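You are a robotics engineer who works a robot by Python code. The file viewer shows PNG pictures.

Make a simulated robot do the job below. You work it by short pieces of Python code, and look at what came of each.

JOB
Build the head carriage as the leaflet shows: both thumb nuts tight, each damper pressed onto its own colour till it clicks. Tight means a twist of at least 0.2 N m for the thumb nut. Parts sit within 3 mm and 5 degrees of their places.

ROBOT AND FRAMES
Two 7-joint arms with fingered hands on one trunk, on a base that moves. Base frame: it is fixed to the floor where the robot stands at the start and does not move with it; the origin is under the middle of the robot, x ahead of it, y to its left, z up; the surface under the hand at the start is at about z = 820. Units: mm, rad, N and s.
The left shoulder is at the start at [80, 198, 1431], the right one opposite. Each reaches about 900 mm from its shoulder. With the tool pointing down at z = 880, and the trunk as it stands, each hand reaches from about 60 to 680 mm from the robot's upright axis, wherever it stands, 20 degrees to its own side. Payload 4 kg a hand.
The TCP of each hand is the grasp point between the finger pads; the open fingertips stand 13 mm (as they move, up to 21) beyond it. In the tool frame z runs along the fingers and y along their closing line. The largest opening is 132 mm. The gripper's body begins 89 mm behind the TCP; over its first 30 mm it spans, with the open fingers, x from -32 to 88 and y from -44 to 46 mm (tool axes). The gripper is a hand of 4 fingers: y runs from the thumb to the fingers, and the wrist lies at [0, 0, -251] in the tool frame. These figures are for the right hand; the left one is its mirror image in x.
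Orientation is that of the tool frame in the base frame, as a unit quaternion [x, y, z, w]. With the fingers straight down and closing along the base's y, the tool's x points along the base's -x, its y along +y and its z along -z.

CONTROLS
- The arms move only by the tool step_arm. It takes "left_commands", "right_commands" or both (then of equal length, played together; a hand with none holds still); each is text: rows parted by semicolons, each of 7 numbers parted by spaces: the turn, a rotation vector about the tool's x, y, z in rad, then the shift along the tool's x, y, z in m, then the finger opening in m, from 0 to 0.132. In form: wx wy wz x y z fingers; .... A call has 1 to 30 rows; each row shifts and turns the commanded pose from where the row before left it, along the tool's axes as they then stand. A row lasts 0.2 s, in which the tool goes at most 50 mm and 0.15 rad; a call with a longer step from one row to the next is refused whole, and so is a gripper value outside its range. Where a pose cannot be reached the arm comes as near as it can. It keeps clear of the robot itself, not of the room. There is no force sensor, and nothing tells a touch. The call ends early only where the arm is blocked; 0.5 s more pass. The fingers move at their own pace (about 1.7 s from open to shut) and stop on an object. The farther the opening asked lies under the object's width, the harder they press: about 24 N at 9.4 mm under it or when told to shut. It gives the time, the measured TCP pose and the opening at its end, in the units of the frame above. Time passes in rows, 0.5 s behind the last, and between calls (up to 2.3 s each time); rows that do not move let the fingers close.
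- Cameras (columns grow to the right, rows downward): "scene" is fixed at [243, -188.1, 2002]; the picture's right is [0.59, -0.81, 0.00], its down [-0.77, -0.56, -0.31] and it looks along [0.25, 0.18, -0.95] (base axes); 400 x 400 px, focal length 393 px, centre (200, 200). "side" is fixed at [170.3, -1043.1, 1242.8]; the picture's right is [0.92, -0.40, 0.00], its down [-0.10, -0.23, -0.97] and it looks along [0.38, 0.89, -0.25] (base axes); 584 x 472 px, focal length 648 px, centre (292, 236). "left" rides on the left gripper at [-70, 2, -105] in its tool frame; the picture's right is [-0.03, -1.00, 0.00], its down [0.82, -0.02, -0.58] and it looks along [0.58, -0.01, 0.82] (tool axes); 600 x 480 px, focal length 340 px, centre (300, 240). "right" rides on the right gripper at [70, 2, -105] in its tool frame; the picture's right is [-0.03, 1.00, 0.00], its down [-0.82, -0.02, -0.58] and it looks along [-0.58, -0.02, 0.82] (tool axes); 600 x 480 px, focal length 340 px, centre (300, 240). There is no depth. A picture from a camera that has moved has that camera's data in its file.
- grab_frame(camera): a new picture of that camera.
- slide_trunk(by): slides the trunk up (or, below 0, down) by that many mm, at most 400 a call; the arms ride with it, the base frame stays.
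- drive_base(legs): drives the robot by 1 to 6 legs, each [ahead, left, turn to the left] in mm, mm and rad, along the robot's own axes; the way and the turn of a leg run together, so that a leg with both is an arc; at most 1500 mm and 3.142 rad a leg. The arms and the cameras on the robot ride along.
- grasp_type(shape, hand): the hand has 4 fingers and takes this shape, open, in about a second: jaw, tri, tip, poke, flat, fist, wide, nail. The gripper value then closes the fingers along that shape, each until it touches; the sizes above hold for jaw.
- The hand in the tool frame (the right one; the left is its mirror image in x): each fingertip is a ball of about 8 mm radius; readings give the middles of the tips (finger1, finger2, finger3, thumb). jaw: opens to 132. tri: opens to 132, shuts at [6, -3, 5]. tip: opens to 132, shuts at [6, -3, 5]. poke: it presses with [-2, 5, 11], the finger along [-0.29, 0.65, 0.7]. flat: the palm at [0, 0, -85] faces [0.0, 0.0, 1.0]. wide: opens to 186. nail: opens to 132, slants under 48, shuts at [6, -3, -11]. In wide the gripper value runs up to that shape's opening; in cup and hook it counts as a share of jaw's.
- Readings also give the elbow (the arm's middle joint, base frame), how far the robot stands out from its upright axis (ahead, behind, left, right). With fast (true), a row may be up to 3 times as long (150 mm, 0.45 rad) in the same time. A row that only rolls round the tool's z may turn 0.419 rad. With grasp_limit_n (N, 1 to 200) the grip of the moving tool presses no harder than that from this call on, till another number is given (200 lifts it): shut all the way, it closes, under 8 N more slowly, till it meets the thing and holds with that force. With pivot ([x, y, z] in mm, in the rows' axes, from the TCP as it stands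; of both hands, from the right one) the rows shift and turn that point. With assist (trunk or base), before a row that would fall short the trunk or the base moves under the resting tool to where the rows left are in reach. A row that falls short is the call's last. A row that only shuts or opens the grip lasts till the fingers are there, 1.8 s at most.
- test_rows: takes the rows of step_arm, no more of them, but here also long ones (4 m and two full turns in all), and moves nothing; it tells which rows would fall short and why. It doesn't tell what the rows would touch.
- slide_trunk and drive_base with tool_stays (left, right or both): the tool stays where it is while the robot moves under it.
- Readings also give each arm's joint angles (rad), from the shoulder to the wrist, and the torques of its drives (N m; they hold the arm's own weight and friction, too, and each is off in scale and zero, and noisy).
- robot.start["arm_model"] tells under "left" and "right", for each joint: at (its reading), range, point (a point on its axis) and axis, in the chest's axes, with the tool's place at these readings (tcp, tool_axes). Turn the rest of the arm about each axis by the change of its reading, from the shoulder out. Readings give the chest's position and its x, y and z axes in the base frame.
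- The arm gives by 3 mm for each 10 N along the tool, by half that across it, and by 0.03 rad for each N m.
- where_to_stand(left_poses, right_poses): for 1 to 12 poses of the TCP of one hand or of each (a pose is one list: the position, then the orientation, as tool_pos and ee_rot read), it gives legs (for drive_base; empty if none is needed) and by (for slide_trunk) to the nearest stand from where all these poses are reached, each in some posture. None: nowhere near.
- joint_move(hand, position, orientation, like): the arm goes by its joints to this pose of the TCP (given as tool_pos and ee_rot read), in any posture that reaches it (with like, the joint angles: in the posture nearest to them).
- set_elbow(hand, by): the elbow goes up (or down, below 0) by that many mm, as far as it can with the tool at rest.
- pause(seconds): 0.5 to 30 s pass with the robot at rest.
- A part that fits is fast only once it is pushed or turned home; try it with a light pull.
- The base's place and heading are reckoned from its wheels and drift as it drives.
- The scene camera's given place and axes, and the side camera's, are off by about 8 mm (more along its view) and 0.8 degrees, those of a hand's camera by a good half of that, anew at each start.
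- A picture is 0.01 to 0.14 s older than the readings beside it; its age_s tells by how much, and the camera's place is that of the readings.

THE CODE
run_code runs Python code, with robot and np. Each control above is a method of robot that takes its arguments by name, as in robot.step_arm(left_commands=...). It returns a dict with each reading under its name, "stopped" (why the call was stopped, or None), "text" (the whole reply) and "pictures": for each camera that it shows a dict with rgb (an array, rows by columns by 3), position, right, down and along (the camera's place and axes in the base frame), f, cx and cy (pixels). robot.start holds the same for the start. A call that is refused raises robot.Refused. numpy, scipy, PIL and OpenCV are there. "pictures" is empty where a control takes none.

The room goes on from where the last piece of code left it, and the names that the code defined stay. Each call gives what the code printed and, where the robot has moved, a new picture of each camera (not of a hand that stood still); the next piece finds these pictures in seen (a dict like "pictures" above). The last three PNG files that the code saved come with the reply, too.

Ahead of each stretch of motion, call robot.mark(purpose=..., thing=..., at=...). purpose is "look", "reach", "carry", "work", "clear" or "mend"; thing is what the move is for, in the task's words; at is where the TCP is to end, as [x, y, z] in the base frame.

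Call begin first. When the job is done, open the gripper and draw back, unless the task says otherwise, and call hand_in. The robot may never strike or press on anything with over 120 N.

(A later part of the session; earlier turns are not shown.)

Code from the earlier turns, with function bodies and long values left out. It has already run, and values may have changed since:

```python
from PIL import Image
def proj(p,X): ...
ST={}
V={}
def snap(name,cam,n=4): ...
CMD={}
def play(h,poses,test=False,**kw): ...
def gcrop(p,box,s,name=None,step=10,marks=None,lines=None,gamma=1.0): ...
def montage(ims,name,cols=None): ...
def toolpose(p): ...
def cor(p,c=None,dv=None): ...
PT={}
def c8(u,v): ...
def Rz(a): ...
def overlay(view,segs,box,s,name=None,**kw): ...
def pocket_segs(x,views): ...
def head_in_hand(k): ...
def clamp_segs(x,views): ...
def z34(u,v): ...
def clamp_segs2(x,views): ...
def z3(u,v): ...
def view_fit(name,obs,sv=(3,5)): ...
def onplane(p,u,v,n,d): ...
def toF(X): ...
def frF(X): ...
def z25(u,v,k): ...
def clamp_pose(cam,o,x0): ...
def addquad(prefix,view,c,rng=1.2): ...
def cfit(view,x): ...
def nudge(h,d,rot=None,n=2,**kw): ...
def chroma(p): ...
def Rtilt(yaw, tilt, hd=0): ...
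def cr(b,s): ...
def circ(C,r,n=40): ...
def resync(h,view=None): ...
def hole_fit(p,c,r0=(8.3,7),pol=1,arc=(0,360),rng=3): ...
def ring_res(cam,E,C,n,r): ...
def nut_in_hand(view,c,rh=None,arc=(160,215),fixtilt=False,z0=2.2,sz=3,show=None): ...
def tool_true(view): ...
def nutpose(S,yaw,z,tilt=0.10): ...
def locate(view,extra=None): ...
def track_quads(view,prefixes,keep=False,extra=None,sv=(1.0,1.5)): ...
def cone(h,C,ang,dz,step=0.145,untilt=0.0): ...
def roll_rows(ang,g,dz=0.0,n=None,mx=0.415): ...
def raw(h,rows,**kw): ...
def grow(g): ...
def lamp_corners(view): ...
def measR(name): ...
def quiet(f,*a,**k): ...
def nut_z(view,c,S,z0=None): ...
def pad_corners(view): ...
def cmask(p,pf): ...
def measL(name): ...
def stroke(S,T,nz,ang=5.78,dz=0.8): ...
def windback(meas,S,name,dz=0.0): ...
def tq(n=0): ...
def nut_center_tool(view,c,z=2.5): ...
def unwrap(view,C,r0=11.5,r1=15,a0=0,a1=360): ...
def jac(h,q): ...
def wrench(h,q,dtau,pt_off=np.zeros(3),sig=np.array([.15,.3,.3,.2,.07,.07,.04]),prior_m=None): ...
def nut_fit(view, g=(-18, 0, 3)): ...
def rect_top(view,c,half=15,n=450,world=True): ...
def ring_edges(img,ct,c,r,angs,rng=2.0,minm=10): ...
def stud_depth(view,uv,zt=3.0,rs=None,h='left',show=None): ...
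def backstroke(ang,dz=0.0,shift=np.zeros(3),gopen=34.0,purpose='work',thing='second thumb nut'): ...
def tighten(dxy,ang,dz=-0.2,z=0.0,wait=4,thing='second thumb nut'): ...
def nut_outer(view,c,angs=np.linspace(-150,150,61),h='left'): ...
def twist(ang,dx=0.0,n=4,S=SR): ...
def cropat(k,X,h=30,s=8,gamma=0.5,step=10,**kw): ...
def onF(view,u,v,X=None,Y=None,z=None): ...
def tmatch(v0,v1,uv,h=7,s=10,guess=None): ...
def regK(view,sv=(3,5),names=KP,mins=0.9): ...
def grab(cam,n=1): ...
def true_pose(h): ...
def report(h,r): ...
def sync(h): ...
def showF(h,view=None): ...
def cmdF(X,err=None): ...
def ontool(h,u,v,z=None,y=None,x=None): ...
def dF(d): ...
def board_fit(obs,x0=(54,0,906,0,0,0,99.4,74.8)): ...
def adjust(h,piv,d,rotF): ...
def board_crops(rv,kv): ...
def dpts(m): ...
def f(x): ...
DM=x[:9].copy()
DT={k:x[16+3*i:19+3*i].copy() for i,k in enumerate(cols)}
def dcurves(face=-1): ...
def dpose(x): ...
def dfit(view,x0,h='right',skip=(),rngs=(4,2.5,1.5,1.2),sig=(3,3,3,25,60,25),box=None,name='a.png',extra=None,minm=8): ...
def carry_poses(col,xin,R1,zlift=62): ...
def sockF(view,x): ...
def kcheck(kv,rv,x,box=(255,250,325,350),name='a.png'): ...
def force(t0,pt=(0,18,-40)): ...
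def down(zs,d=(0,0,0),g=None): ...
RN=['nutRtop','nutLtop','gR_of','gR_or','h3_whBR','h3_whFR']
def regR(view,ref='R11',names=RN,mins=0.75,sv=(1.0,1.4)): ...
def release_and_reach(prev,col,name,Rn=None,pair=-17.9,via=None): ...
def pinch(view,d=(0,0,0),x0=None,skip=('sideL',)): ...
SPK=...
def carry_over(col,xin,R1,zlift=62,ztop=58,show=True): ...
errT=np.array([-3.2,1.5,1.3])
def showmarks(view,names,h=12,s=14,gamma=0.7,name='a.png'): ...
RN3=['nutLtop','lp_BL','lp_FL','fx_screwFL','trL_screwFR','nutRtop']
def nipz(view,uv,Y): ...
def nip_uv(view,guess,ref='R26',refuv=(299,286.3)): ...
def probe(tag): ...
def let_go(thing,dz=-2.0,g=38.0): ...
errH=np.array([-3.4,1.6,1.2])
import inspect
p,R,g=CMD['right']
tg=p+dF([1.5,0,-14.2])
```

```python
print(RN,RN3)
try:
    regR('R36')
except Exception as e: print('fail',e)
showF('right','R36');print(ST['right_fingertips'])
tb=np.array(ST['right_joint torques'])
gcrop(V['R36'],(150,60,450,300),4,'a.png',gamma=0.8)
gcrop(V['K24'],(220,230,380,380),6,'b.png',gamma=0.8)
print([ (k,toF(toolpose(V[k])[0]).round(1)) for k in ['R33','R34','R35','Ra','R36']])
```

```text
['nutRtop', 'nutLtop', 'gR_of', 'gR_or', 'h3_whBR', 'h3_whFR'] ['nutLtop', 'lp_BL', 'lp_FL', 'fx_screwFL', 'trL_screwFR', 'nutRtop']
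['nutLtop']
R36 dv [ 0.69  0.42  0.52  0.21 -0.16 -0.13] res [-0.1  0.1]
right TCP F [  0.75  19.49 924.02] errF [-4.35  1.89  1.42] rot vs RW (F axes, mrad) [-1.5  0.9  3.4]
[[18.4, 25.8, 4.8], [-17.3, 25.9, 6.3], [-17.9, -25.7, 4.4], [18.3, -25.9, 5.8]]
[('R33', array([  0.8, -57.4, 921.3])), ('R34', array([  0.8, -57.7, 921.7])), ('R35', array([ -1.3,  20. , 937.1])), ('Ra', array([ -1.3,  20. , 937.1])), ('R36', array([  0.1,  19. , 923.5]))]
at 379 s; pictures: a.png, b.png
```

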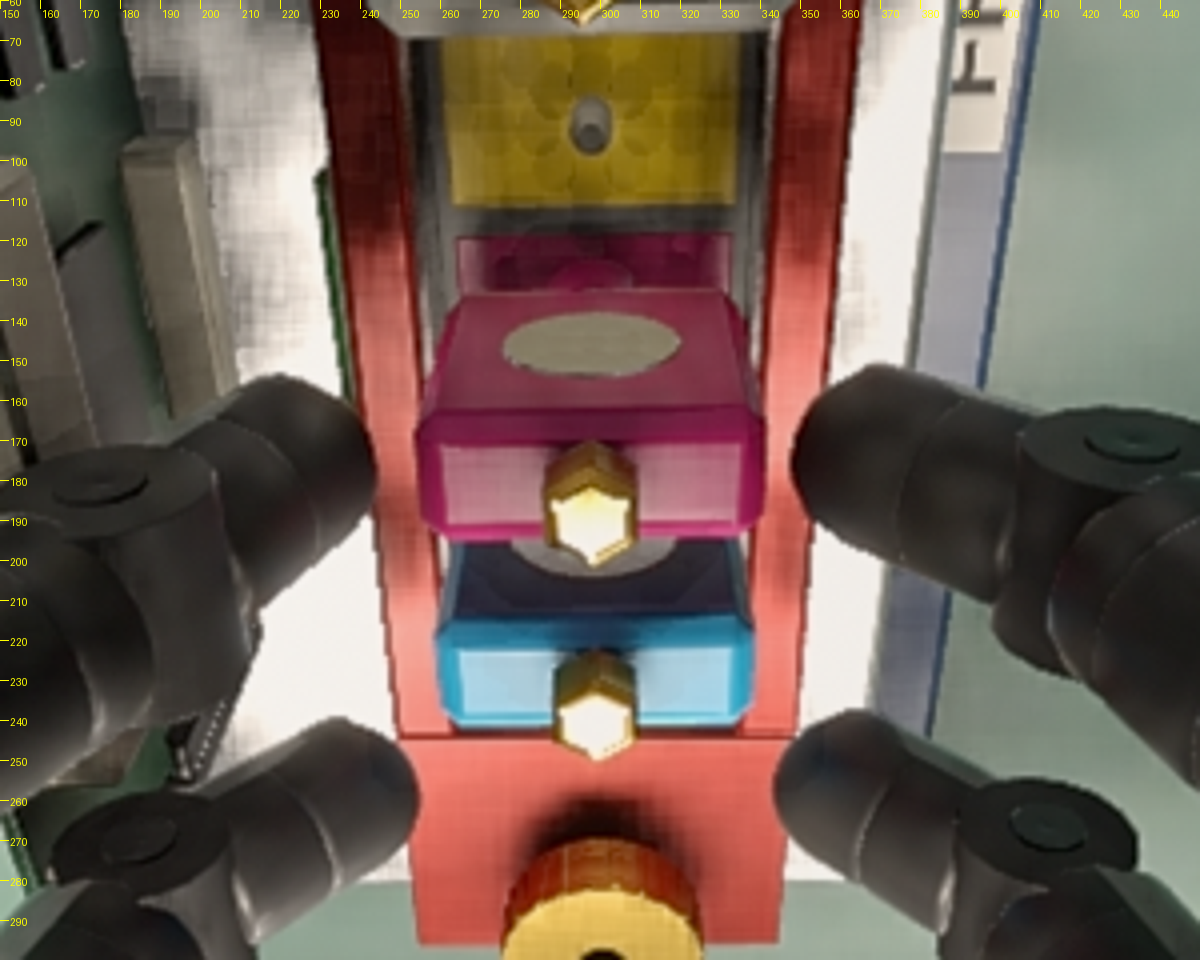

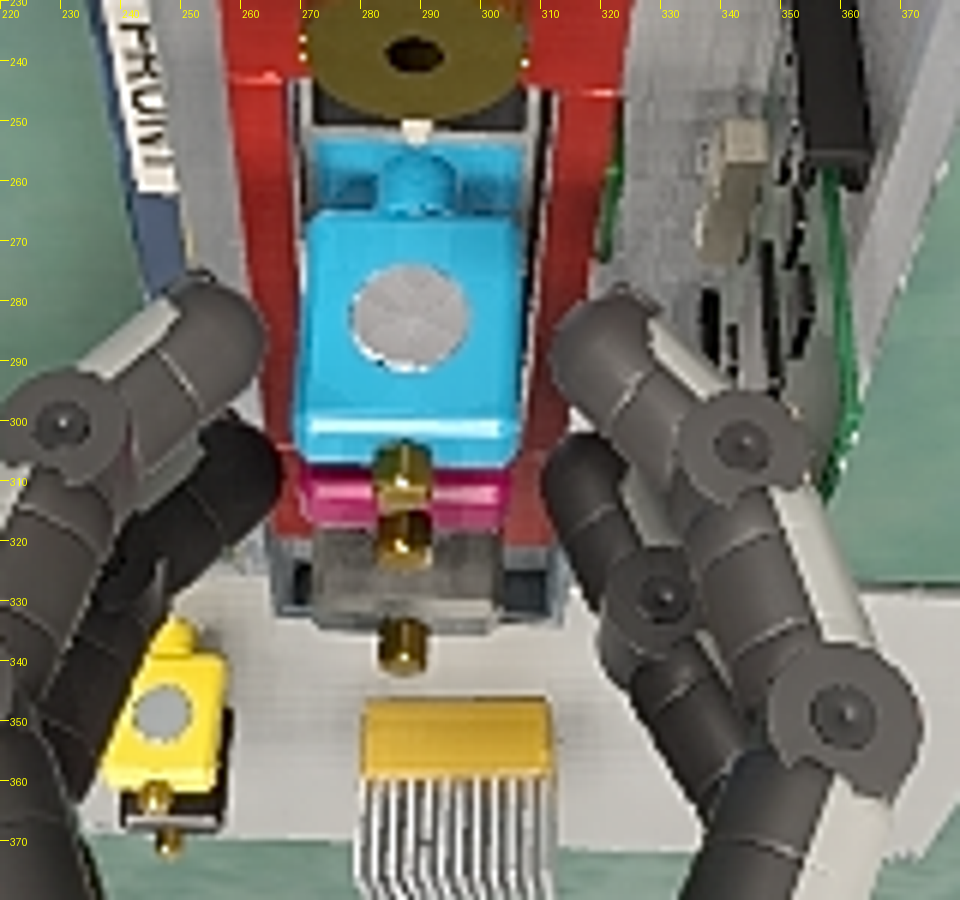

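```python
p,R,g=CMD['right']
robot.mark(purpose='work',thing='magenta damper',at=[float(x) for x in p+dF([-4.4,1.9,1.3])])
play('right',[(p,R,0.0),(p,R,0.0)])
snap('R37','right');snap('K25','left');F=force(tb)
print(ST['right_fingertips']);showF('right','R37')
for a,b in [('R36','R37')]:
    for nm,uv in [('mg',(297.5,190)),('cy',(299,240)),('nut',(300.5,301)),('wh',(294,45)),('yespike',(297.5,93))]:
        print(nm,uv,tmatch(a,b,uv,h=9,s=7,guess=uv))
for nm,uv in [('mg',(287,321)),('cy',(287,310)),('nut',(289,239)),('wh',(287,338))]:
    print(nm,uv,tmatch('K24','K25',uv,h=4,s=4,guess=uv))
gcrop(V['R37'],(150,60,450,300),4,'a.png',gamma=0.8)
gcrop(V['K25'],(220,230,380,380),6,'b.png',gamma=0.8)
```

```text
right t 379.8 F [  0.1  18.4 924.7] errF [-5.   0.8  2.1] roterr(mrad) [0.5 0.3 3.5] grip 19.8 stopped None
   q [-0.552, 0.346, 0.112, 1.363, 2.302, 2.295, -0.171] tau [-1.02, 15.9, 15.64, 6.72, 0.23, 0.25, -0.19] elbow [388.3, -73.4, 1137.6] chest [172.2, 43.6, 1428.8]
force on the world (F axes) [ 0.   0.8 -1.6] moments [-0.15  0.23 -0.02]
[[17.5, 23.9, 5.2], [-18.0, 10.9, 5.9], [-17.3, -12.8, 4.9], [18.1, -21.1, 4.4]]
right TCP F [  0.57  19.13 923.38] errF [-4.53  1.53  0.78] rot vs RW (F axes, mrad) [-1.6  1.1  3.4]
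mg (297.5, 190) ((np.float64(298.1970394253731), np.float64(190.29935896396637)), np.float32(0.97547954))
cy (299, 240) ((np.float64(299.48573112487793), np.float64(240.1051905527711)), np.float32(0.9577579))
nut (300.5, 301) ((np.float64(300.9264187812805), np.float64(301.3842223882675)), np.float32(0.97283906))
wh (294, 45) ((np.float64(295.2054777890444), np.float64(45.02993570640683)), np.float32(0.82433164))
yespike (297.5, 93) ((np.float64(298.1434372663498), np.float64(93.13943187892437)), np.float32(0.95210475))
mg (287, 321) ((np.float64(286.87502643465996), np.float64(321.4948264658451)), np.float32(0.8712942))
cy (287, 310) ((np.float64(286.8618083149195), np.float64(309.97715530358255)), np.float32(0.9630431))
nut (289, 239) ((np.float64(288.72939679026604), np.float64(239.0108917010948)), np.float32(0.9772494))
wh (287, 338) ((np.float64(286.7854995727539), np.float64(338.32842966914177)), np.float32(0.9052199))
at 380 s; pictures: scene, right, side, a.png, b.png
```

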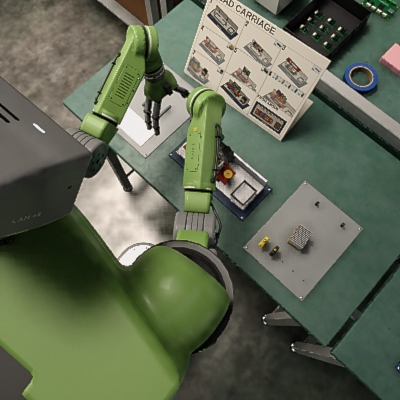

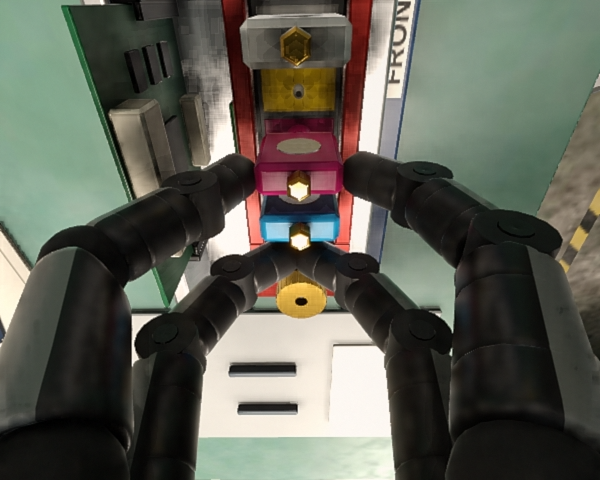

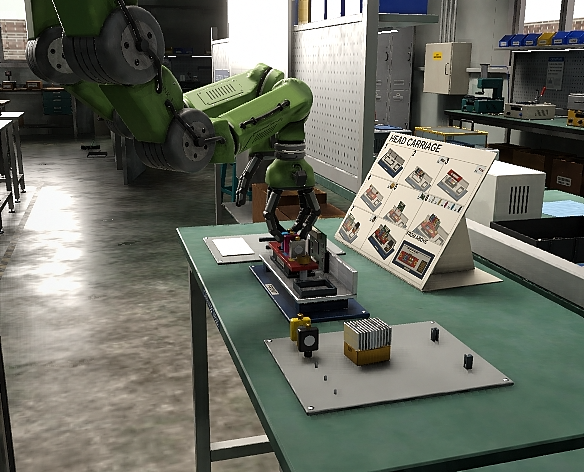

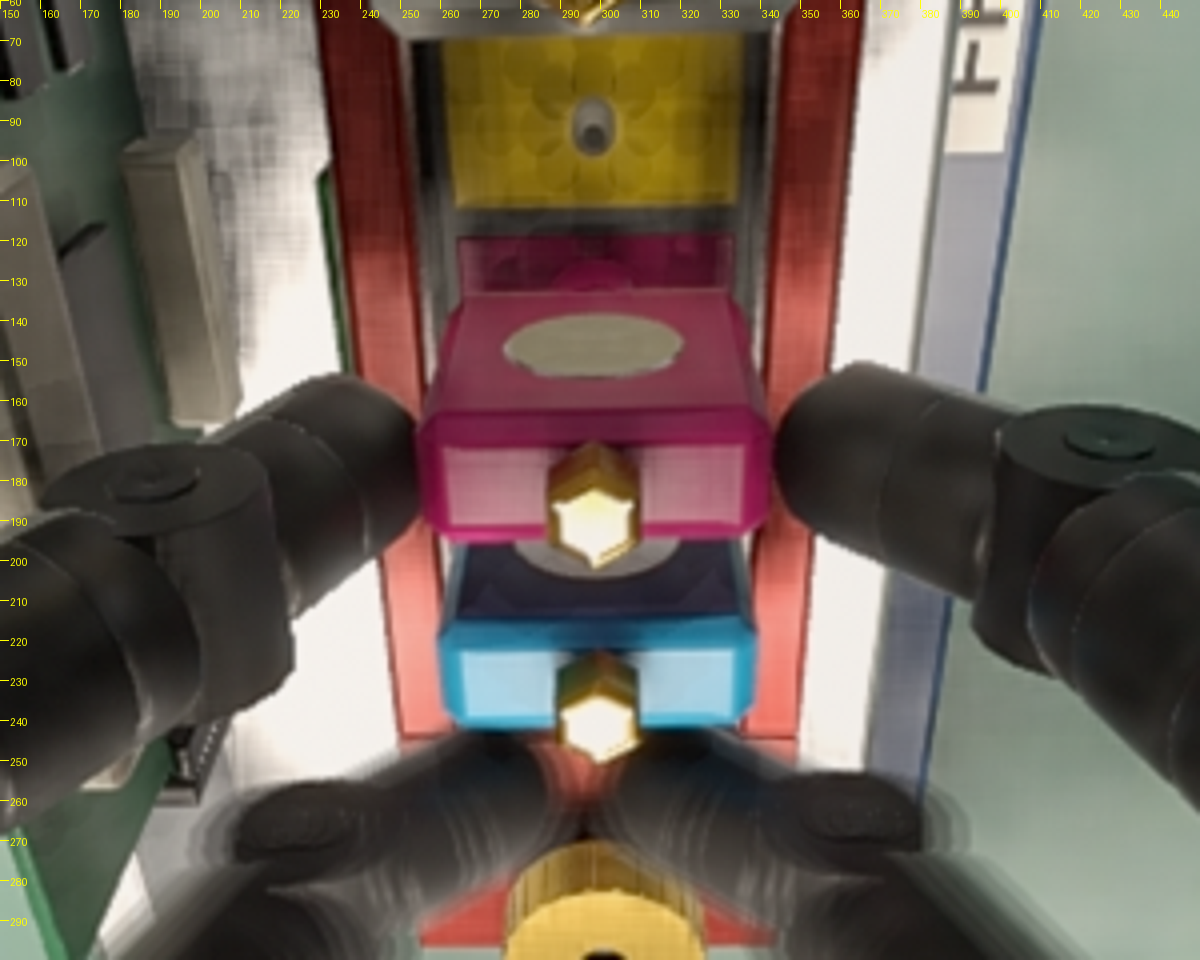

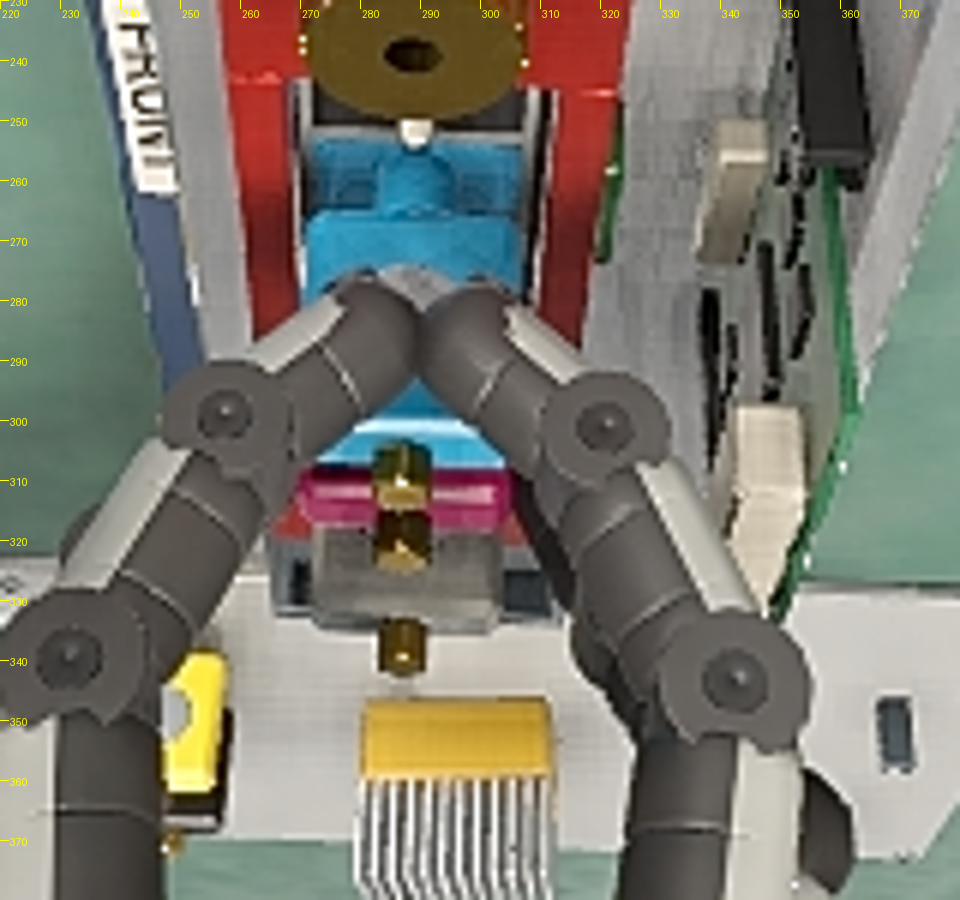

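```python
snap('R37','right');snap('K25','left')
z_neutral=CMD['right'][0][2]
down([-1.0,-2.2,-2.2,-2.2])
snap('R38','right');snap('K26','left');F=force(tb)
print(ST['right_fingertips']);showF('right','R38')
def cmp(a,b,L,h=9,s=9):
    for nm,uv in L:
        u0,_=tmatch(a,a,uv,h=h,s=s,guess=uv);u1,sc=tmatch(a,b,uv,h=h,s=s,guess=uv)
        print(nm,(np.array(u1)-np.array(u0)).round(2),round(float(sc),2),end=' | ')
    print()
LR=[('mg',(298.2,190.3)),('cy',(299.5,240)),('nut',(301,301.4)),('wh',(295,45)),('yespike',(298,93))]
LK=[('mg',(287,321.5)),('cy',(287,310)),('nut',(289,239)),('wh',(287,338))]
cmp('R37','R38',LR);cmp('K25','K26',LK,4,4)
montage([gcrop(V[k],(230,60,370,300),4,gamma=0.8) for k in('R37','R38')],'a.png')
```

```text
right t 381.2 F [  0.7  19.  925.9] errF [-4.4  1.4  1.1] roterr(mrad) [-1.  -1.1  2. ] grip 16.8 stopped None
   q [-0.552, 0.347, 0.115, 1.363, 2.297, 2.302, -0.176] tau [-0.34, 16.36, 16.7, 6.83, 0.13, -0.08, -0.14] elbow [386.6, -69.7, 1136.0] chest [170.8, 42.1, 1427.5]
force on the world (F axes) [ 2.   1.  -1.9] moments [-0.01  0.35 -0.04]
[[18.2, 21.0, 4.0], [-17.7, 2.5, 4.6], [-18.4, -5.9, 3.6], [17.8, -17.5, 4.3]]
right TCP F [  1.39  17.88 924.72] errF [-3.71  0.28 -0.08] rot vs RW (F axes, mrad) [-1.1  1.2  3.9]
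mg [0.9  1.71] 0.97 | cy [-0.64 -3.6 ] 0.97 | nut [-0.27 -3.  ] 0.99 | wh [-1.13 -1.14] 0.81 | yespike [-0.43 -1.44] 0.93 | 
mg [-0.34  3.01] 0.86 | cy [ 0.79 -0.2 ] 0.88 | nut [ 0.68 -0.17] 0.97 | wh [ 0.6 -0.2] 0.76 |
at 381 s; pictures: scene, side, a.png
```

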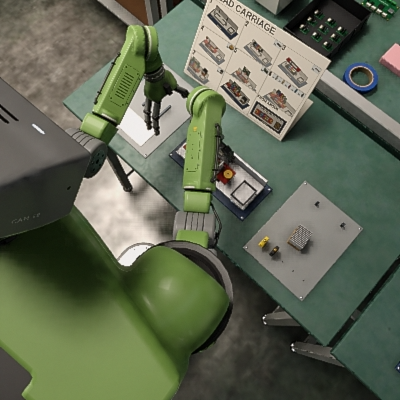

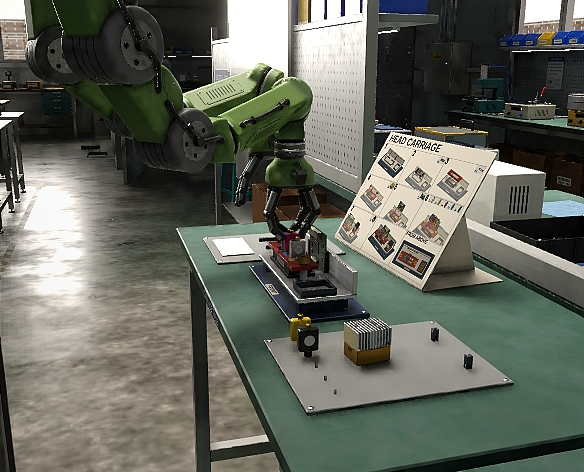

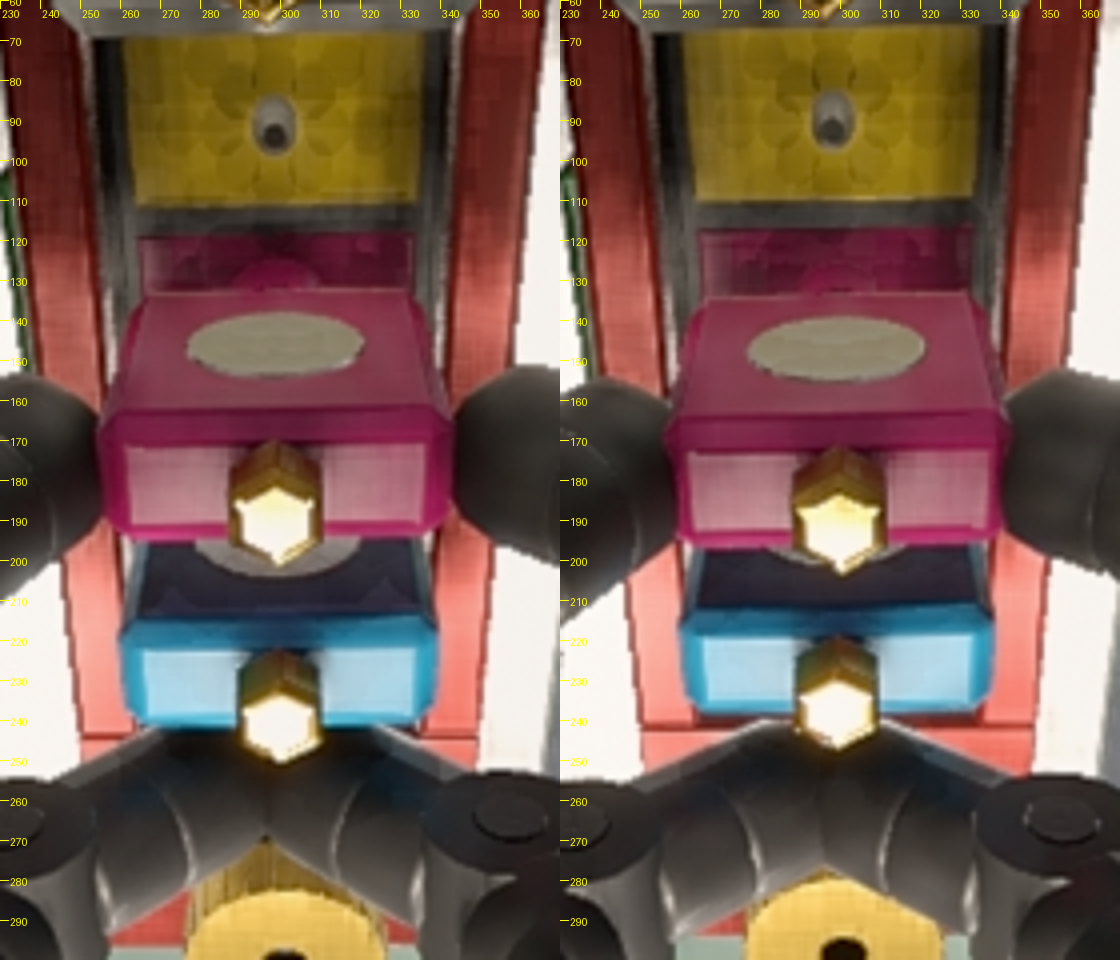

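```python
p,R,g=CMD['right']
robot.mark(purpose='mend',thing='magenta damper',at=[float(x) for x in p+dF([-4,1.5,12])])
down([-2.5,-6.5,-10,-11.5])
snap('R39','right');snap('K27','left');F=force(tb)
print(ST['right_fingertips']);showF('right','R39')
cmp('K25','K27',LK[1:],4,4)
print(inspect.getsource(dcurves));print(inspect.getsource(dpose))
gcrop(V['R39'],(200,40,400,320),4,'a.png',gamma=0.8)
gcrop(V['K27'],(220,230,380,380),6,'b.png',gamma=0.8)
```

```text
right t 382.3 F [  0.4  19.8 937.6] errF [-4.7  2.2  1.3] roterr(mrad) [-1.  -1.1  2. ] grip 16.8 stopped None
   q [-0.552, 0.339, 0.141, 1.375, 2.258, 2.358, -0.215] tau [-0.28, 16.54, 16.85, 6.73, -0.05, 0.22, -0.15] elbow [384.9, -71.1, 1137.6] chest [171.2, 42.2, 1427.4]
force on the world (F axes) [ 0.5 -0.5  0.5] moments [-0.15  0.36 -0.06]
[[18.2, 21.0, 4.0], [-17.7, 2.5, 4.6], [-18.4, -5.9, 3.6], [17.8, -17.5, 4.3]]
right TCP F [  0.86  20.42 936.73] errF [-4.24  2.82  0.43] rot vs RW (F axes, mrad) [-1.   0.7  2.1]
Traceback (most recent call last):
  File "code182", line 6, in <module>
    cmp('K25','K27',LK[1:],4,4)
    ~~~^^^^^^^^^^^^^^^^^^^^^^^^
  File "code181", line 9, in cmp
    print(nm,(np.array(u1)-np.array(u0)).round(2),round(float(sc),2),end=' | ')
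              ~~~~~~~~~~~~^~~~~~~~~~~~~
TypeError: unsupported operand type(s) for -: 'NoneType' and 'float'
at 382 s; pictures: scene, right, side
```

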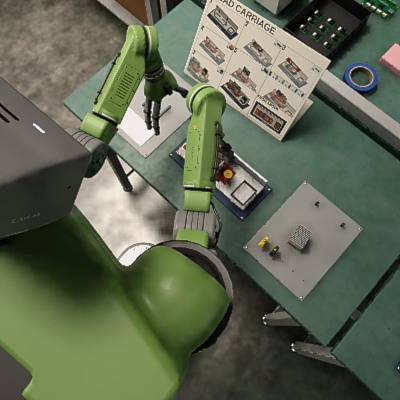

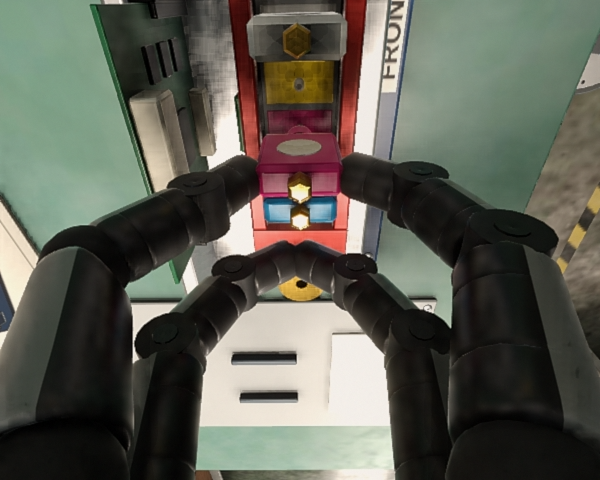

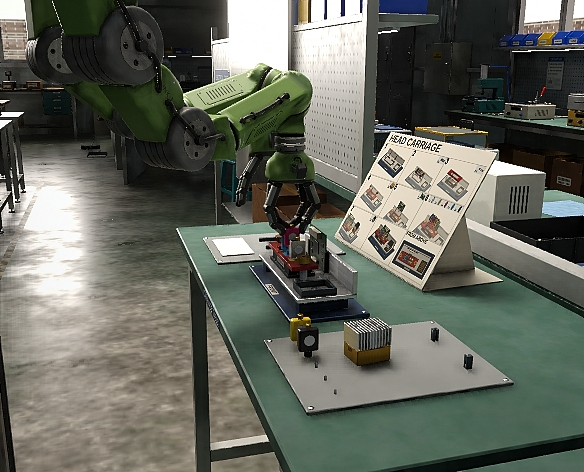

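```python
x=dfit('R39',[19.3,-0.3,41.8,0,0,0],name='a.png')
for k in ['R36','R37','R38']:
    dfit(k,[19.3,-0.3,43.0,0,0,0],name=None)
gcrop(V['K27'],(220,230,380,380),6,'b.png',gamma=0.8)
gcrop(V['R39'],(230,40,370,260),6,'c.png',gamma=0.8,marks=proj(cor(V['R39']),np.array([frF(v) for v in SPK.values()])))
```

```text
R39 socket [19.87  0.82 40.73] rot [24.2 12.2  8.8] sd [0.2 0.2 0.6 6.7 3.6 5.3] top [19.34  1.87 -2.78] {'botL': -0.0, 'botR': -0.2, 'sideL': 0.3, 'sideR': 0.2, 'ftL': -1.6, 'ftR': -1.5, 'tnL': 0.0, 'tnR': 0.1, 'tfL': 1.2, 'tfR': 1.3, 'topL': -1.5, 'disc': -0.1, 'sock': 0.2}
R36 socket [18.81  0.67 44.31] rot [-0.2 -6.  -1.6] sd [0.1 0.1 0.5 3.8 2.9 5.3] top [19.07  0.66  0.78] {'botL': -0.4, 'botR': -0.4, 'sideL': 0.7, 'sideR': -1.1, 'ftL': -0.1, 'ftR': 0.1, 'tnL': 1.4, 'tnR': 1.4, 'tfL': -1.0, 'tfR': -0.7, 'topL': 0.3, 'topR': -0.2, 'disc': -0.3, 'sock': 0.1}
R37 socket [19.19  1.02 43.08] rot [ 2.1 -7.9 -0.1] sd [0.1 0.1 0.4 3.9 2.6 5. ] top [19.53  1.11 -0.45] {'botL': -0.4, 'botR': -0.4, 'sideL': 0.9, 'sideR': -0.9, 'ftL': -0.1, 'ftR': 0.0, 'tnL': 1.4, 'tnR': 1.5, 'tfL': -1.3, 'tfR': -1.1, 'topL': 0.2, 'topR': -0.1, 'disc': -0.3, 'sock': 0.1}
R38 socket [21.27  2.9  35.45] rot [-81.8  -9.1 -32.9] sd [0.1 0.2 0.5 6.4 3.7 5. ] top [21.61 -0.67 -7.93] {'botL': -0.3, 'botR': 0.1, 'sideL': 0.0, 'sideR': -0.7, 'ftL': -1.3, 'ftR': -1.4, 'tnL': 0.2, 'tnR': 0.1, 'tfL': 0.0, 'tfR': -0.2, 'topL': 0.5, 'topR': 1.2, 'disc': -0.2, 'sock': -0.2}
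at 382 s; pictures: a.png, b.png, c.png
```

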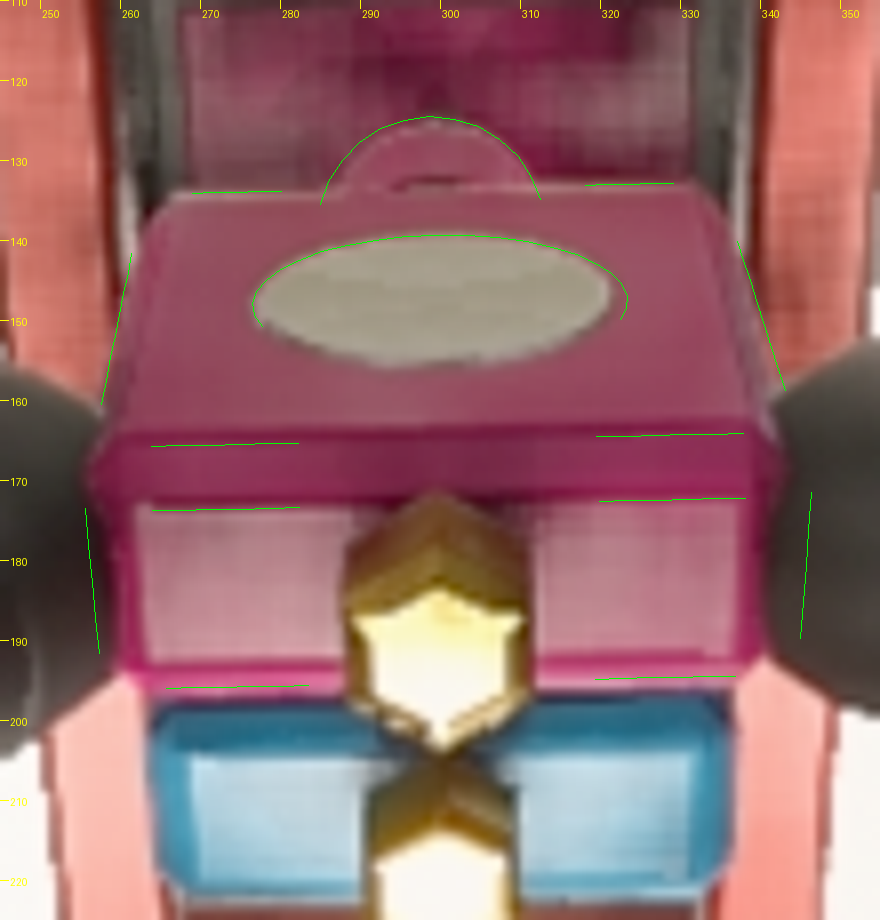

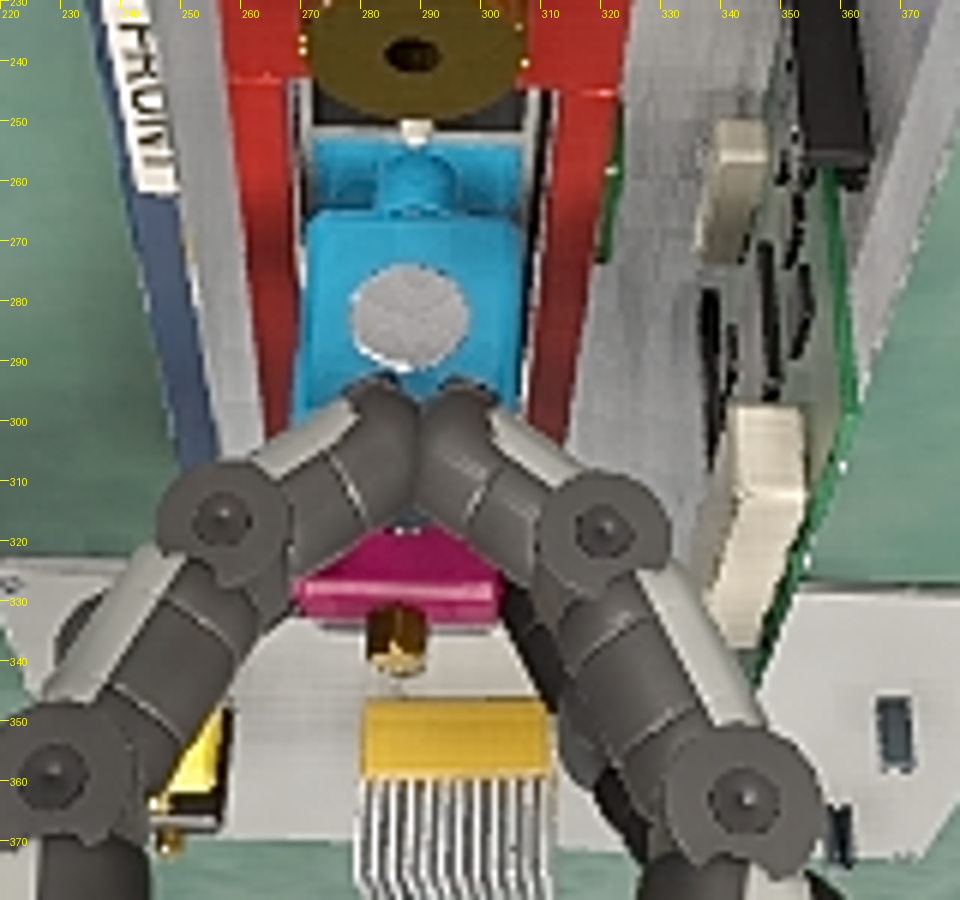

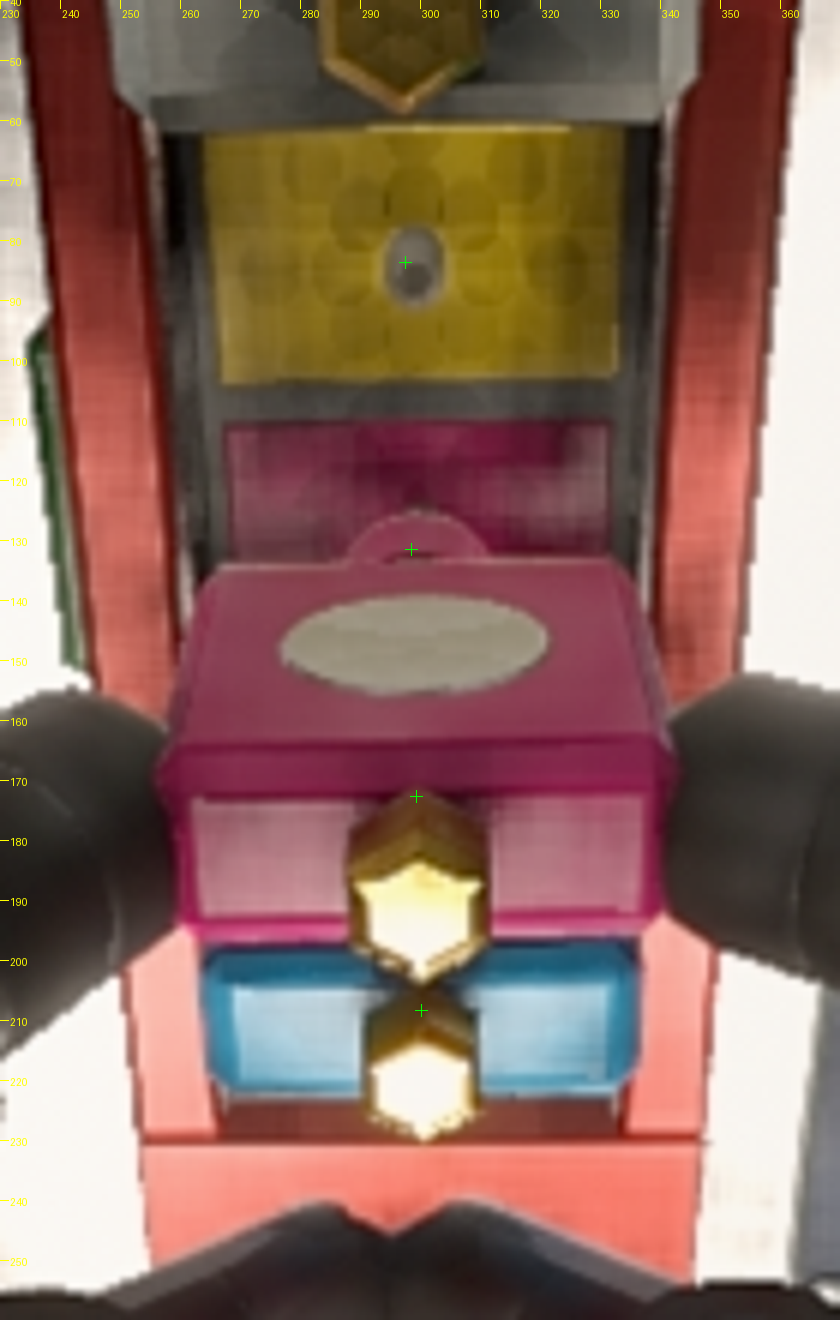

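```python
def relreg(ref,view,feats,h=7,s=6,mins=0.7,sv=(2.0,1.4)):
    """feats: (u,v,z) in ref; register view against ref"""
    V[view].pop('dv',None);o={}
    for i,(u,v,z) in enumerate(feats):
        P=frF(onF(ref,u,v,z=z));k='tmp%d'%i;PT[k]=P;g=proj(cor(V[view]),P)
        if not(9<g[0]<591 and 9<g[1]<471): continue
        uv,sc=tmatch(ref,view,(u,v),h=h,s=s,guess=g)
        if sc>mins:o[k]=uv
    print(list(o));V[view]['dv']=view_fit(view,o,sv=sv)
    for i in range(len(feats)): PT.pop('tmp%d'%i,None)
    return o
# register R36 on known points first
PT['nip_cy']=frF([0.27,19.85,930.2]);PT['nip_mg']=frF([0.24,-0.03,930.2]);PT['nip_wh']=frF([0.1,-39.8,930.2]);PT['spk_ye']=frF(SPK['ye'])
V['R36'].pop('dv',None)
gcrop(V['R36'],(240,10,360,330),4,'a.png',gamma=0.8,marks=proj(cor(V['R36']),np.array([PT[k] for k in('nip_cy','nip_mg','nip_wh','spk_ye','nutLtop')])))
print(proj(cor(V['R36']),np.array([PT[k] for k in('nip_cy','nip_mg','nip_wh','spk_ye','nutLtop')])).round(1))
for uv,h in [((298.2,190.3),9),((297,146.5),24),((297,127),7),((268,135),6),((327,134),6),((265,170),6),((333,169),6)]:
    u1,sc=tmatch('R37','R39',uv,h=h,s=6,guess=uv);print(uv,None if u1 is None else (np.array(u1)-uv).round(2),sc)
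montage([gcrop(V[k],(250,105,350,205),7,gamma=0.6) for k in('R37','R39')],'b.png')
```

```text
[[296.7 241.8]
 [295.3 190.9]
 [291.6  48.3]
 [295.6  94.7]
 [299.4 303.1]]
(298.2, 190.3) [0.86 1.7 ] 0.9677737
(297, 146.5) [0.41 1.01] 0.9190401
(297, 127) [-1.15 -2.93] 0.8052824
(268, 135) [4.36 0.87] 0.2999841
(327, 134) [0.6  1.04] 0.94918615
(265, 170) [0.9  1.91] 0.9429019
(333, 169) [0.62 1.53] 0.965822
at 382 s; pictures: a.png, b.png
```

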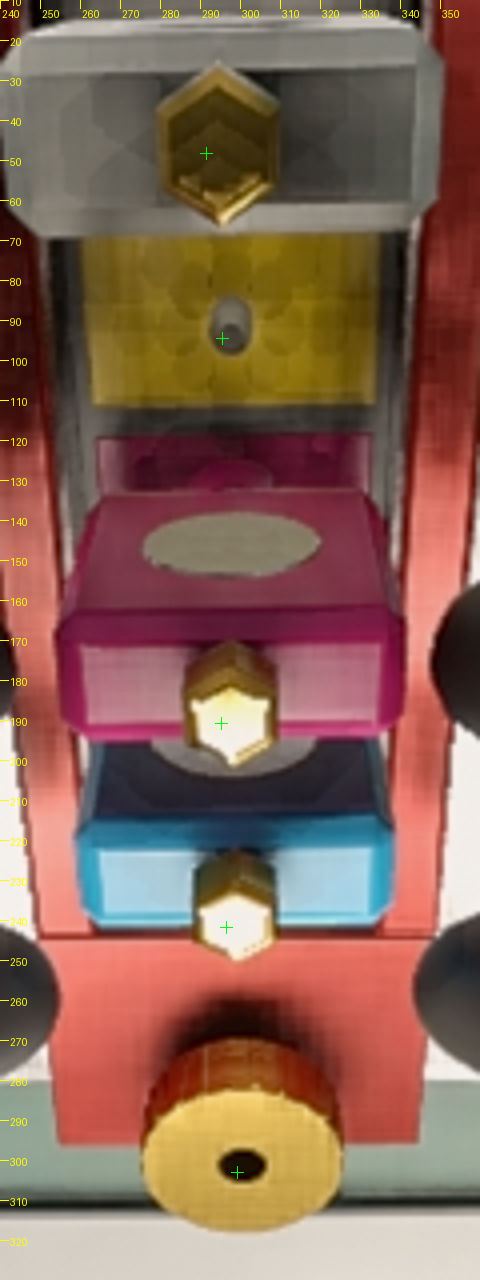

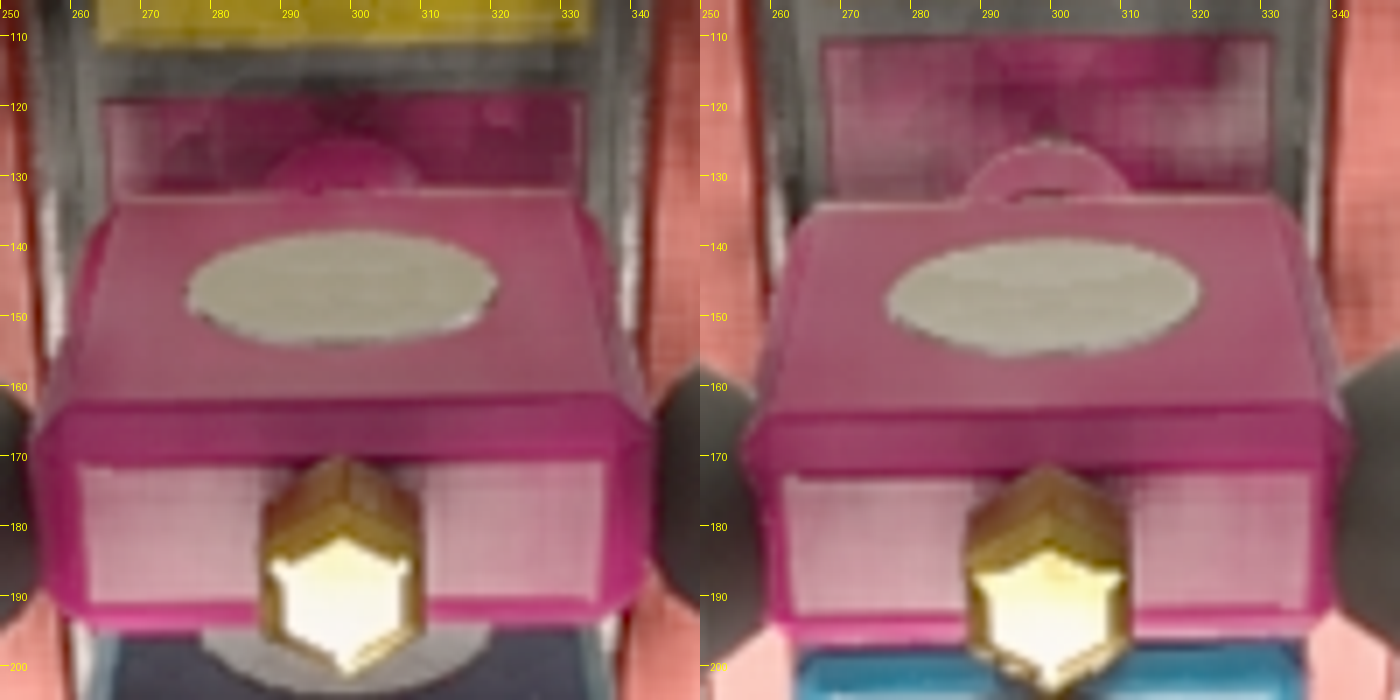

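```python
V['R36']['dv']=view_fit('R36',{'nip_cy':(299.1,240.0),'nip_mg':(297.4,189.8),'nip_wh':(294.4,45.5),'spk_ye':(297.5,93.6),'nutLtop':(300.4,300.9)},sv=(2,1.4))
showF('right','R36')
FE=[(297.5,93.6,887.6),(294.4,45.5,930.2),(299.1,240.0,930.2),(261.5,111,880),(334,110.5,880),(300.4,300.9,901.8),(229,365.5,832),(295,375,832),(332.5,345.5,829),(397,85,833),(238,404,832)]
for k in ['R37','R38','R39']:
    relreg('R36',k,FE);showF('right',k)
T,R=tool_true('R37');s37=R.T@(frF([0.24,-0.03,880])-T);print('seated socket in tool',s37)
xin=np.r_[s37+[0,0.22,-1.2]]
T,R=tool_true('R39');print('socket now',toF(T+R@xin))
```

```text
R36 dv [ 0.78  0.35  0.38  0.24 -0.01  0.15] res [-0.4  0.   0.1 -0.8  0.   0.4 -0.1 -0.5  0.3  1. ]
right TCP F [  0.81  19.43 923.87] errF [ -4.29   1.83 -12.43] rot vs RW (F axes, mrad) [-1.5  1.   3.6]
['tmp0', 'tmp1', 'tmp2', 'tmp3', 'tmp4', 'tmp5', 'tmp6', 'tmp7', 'tmp8', 'tmp9', 'tmp10']
R37 dv [ 0.67  0.25  0.28  0.28 -0.27  0.16] res [ 0.1  0.  -0.2  0.1  0.2 -0.  -0.1  0.2 -0.1 -0.2  0.2 -0.2 -0.1  0.2  0.  -0.  -0.3  0.   0.1 -0.  -0.1  0.1]
right TCP F [  1.23  19.5  923.79] errF [ -3.87   1.9  -12.51] rot vs RW (F axes, mrad) [-1.3  0.8  3.5]
['tmp0', 'tmp3', 'tmp4', 'tmp5', 'tmp6', 'tmp7', 'tmp8', 'tmp9', 'tmp10']
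R38 dv [-0.22  1.59  1.11  0.18 -0.19 -0.78] res [ 0.1  0.6 -0.2 -0.5  0.1 -0.1  0.2  0.  -0.  -0.1 -0.1  0.  -0.  -0.1  0.   0.1 -0.1  0.1]
right TCP F [  1.05  19.46 925.84] errF [ -4.05   1.86 -10.46] rot vs RW (F axes, mrad) [-0.9  1.   3.2]
['tmp0', 'tmp2', 'tmp3', 'tmp4', 'tmp5', 'tmp6', 'tmp7', 'tmp8', 'tmp9', 'tmp10']
R39 dv [ 0.42 -0.71 -0.1  -0.46  0.42  0.84] res [ 0.   0.2 -0.1  0.2  0.1  0.  -0.3 -0.5 -0.  -0.   0.  -0.3 -0.1  0.5  0.5  0.   0.  -0.1  0.1 -0.2]
right TCP F [  1.27  19.71 936.59] errF [-3.83  2.11  0.29] rot vs RW (F axes, mrad) [-1.5  1.   3. ]
seated socket in tool [19.47  1.02 43.81]
socket now [  0.04   0.18 894.01]
at 382 s; pictures: none, as the robot has not moved
```

```python
p,R,g=CMD['right']
robot.mark(purpose='work',thing='magenta damper',at=[float(x) for x in frF([1.2,19.5,922.6])])
down([2,5.5,9,11.3],d=(0.6,0,0))
snap('R40','right');F=force(tb);relreg('R36','R40',FE);showF('right','R40')
T,R=tool_true('R40');print('socket now',toF(T+R@xin))
LM=[('nip',(299.1,192)),('disc',(297.4,147.5)),('br',(327.6,135))]
cmp('R39','R40',LM,8,6)
```

```text
right t 383.4 F [  1.4  19.4 926.9] errF [-4.3  1.8  1.9] roterr(mrad) [-2.3  0.4  2. ] grip 16.8 stopped None
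   q [-0.552, 0.346, 0.119, 1.361, 2.295, 2.306, -0.178] tau [0.06, 15.07, 16.85, 6.36, 0.09, 0.11, -0.15] elbow [387.5, -72.9, 1138.2] chest [171.2, 42.2, 1427.4]
force on the world (F axes) [ 1.1 -0.6 -1.7] moments [ 0.1   0.4  -0.05]
['tmp0', 'tmp1', 'tmp2', 'tmp3', 'tmp4', 'tmp5', 'tmp6', 'tmp7', 'tmp8', 'tmp9', 'tmp10']
R40 dv [-0.37 -0.62  0.91  0.12  0.09  0.43] res [ 0.1  0.4 -0.2 -0.1  0.2  0.1 -0.3 -0.  -0.  -0.2  0.1 -0.2  0.2 -0.  -0.1 -0.   0.2 -0.1  0.1  0.2 -0.2  0.1]
right TCP F [  1.08  19.63 926.16] errF [-4.62  2.03  1.16] rot vs RW (F axes, mrad) [-2.1  1.7  3.3]
socket now [ -0.16   0.07 883.59]
nip [0.04 0.03] 0.99 | disc [ 0.16 -0.15] 0.92 | br [-2.09 -0.24] 0.87 |
at 383 s; pictures: scene, right, side
```

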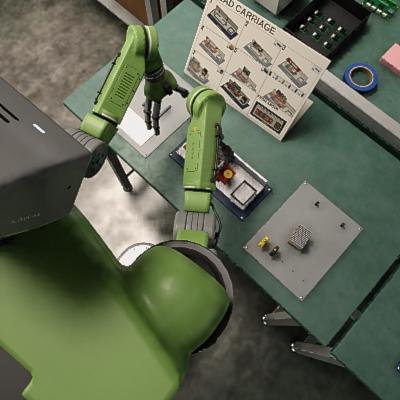

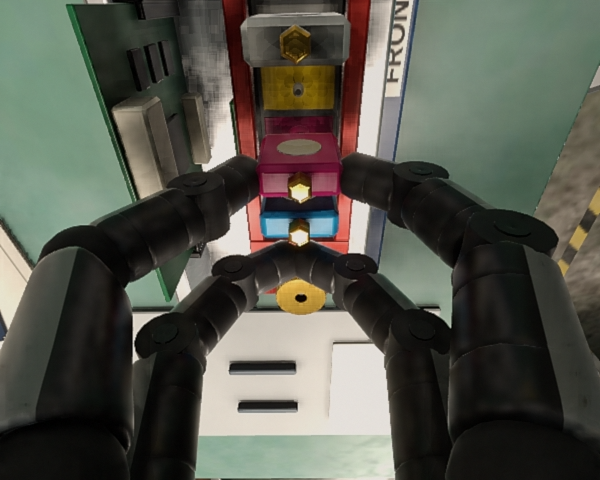

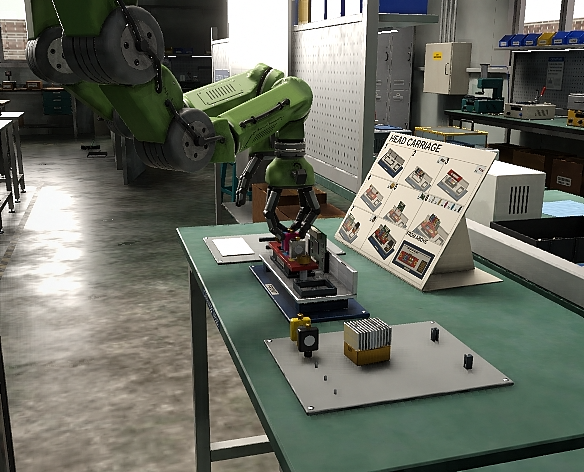

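```python
down([2.5,5.5,8.5,11,12,12])
snap('R41','right');F=force(tb);relreg('R36','R41',FE);showF('right','R41')
T,R=tool_true('R41');print('socket now',toF(T+R@xin));print(ST['right_fingertips'])
cmp('R39','R41',LM[:2],8,8)
uv,sc=tmatch('R36','R41',(297.4,189.8),h=8,s=8,guess=(299,193));print(uv,sc,onF('R41',*uv,Y=-0.03), onF('R36',297.4,189.8,Y=-0.03))
gcrop(V['R41'],(150,60,450,300),4,'a.png',gamma=0.8)
```

```text
right t 384.7 F [  2.   18.5 921.6] errF [-3.7  0.9  8.6] roterr(mrad) [-4.  -3.7  0.7] grip 17.4 stopped None
   q [-0.552, 0.358, 0.103, 1.342, 2.316, 2.271, -0.154] tau [-0.21, 10.43, 9.07, 3.11, 0.46, -0.37, -0.27] elbow [392.9, -67.5, 1136.3] chest [168.4, 42.7, 1429.1]
force on the world (F axes) [  3.7   2.4 -18. ] moments [0.37 0.54 0.11]
['tmp0', 'tmp2', 'tmp3', 'tmp4', 'tmp5', 'tmp6', 'tmp7', 'tmp8', 'tmp9', 'tmp10']
R41 dv [-0.24 -0.    0.   -0.96 -0.21 -0.7 ] res [ 0.1  0.2  0.2  0.4 -0.4 -0.1  0.2 -0.3  0.  -0.2  0.1 -0.1 -0.   0.  -0.4 -0.1 -0.   0.1 -0.1 -0. ]
right TCP F [  2.    19.73 920.94] errF [-3.7   2.13  7.94] rot vs RW (F axes, mrad) [-3.8 -0.9  1.3]
socket now [  0.82   0.1  878.4 ]
[[18.2, 21.0, 4.0], [-17.7, 2.5, 4.6], [-18.4, -5.9, 3.6], [17.8, -17.5, 4.3]]
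nip [1.36 1.57] 0.95 | disc [-0.95  0.86] 0.83 | 
(np.float64(300.61275577545166), np.float64(193.07961803674698)) 0.9615009 [  0.36  -0.03 930.83] [  0.27  -0.03 930.79]
at 385 s; pictures: scene, right, side, a.png
```

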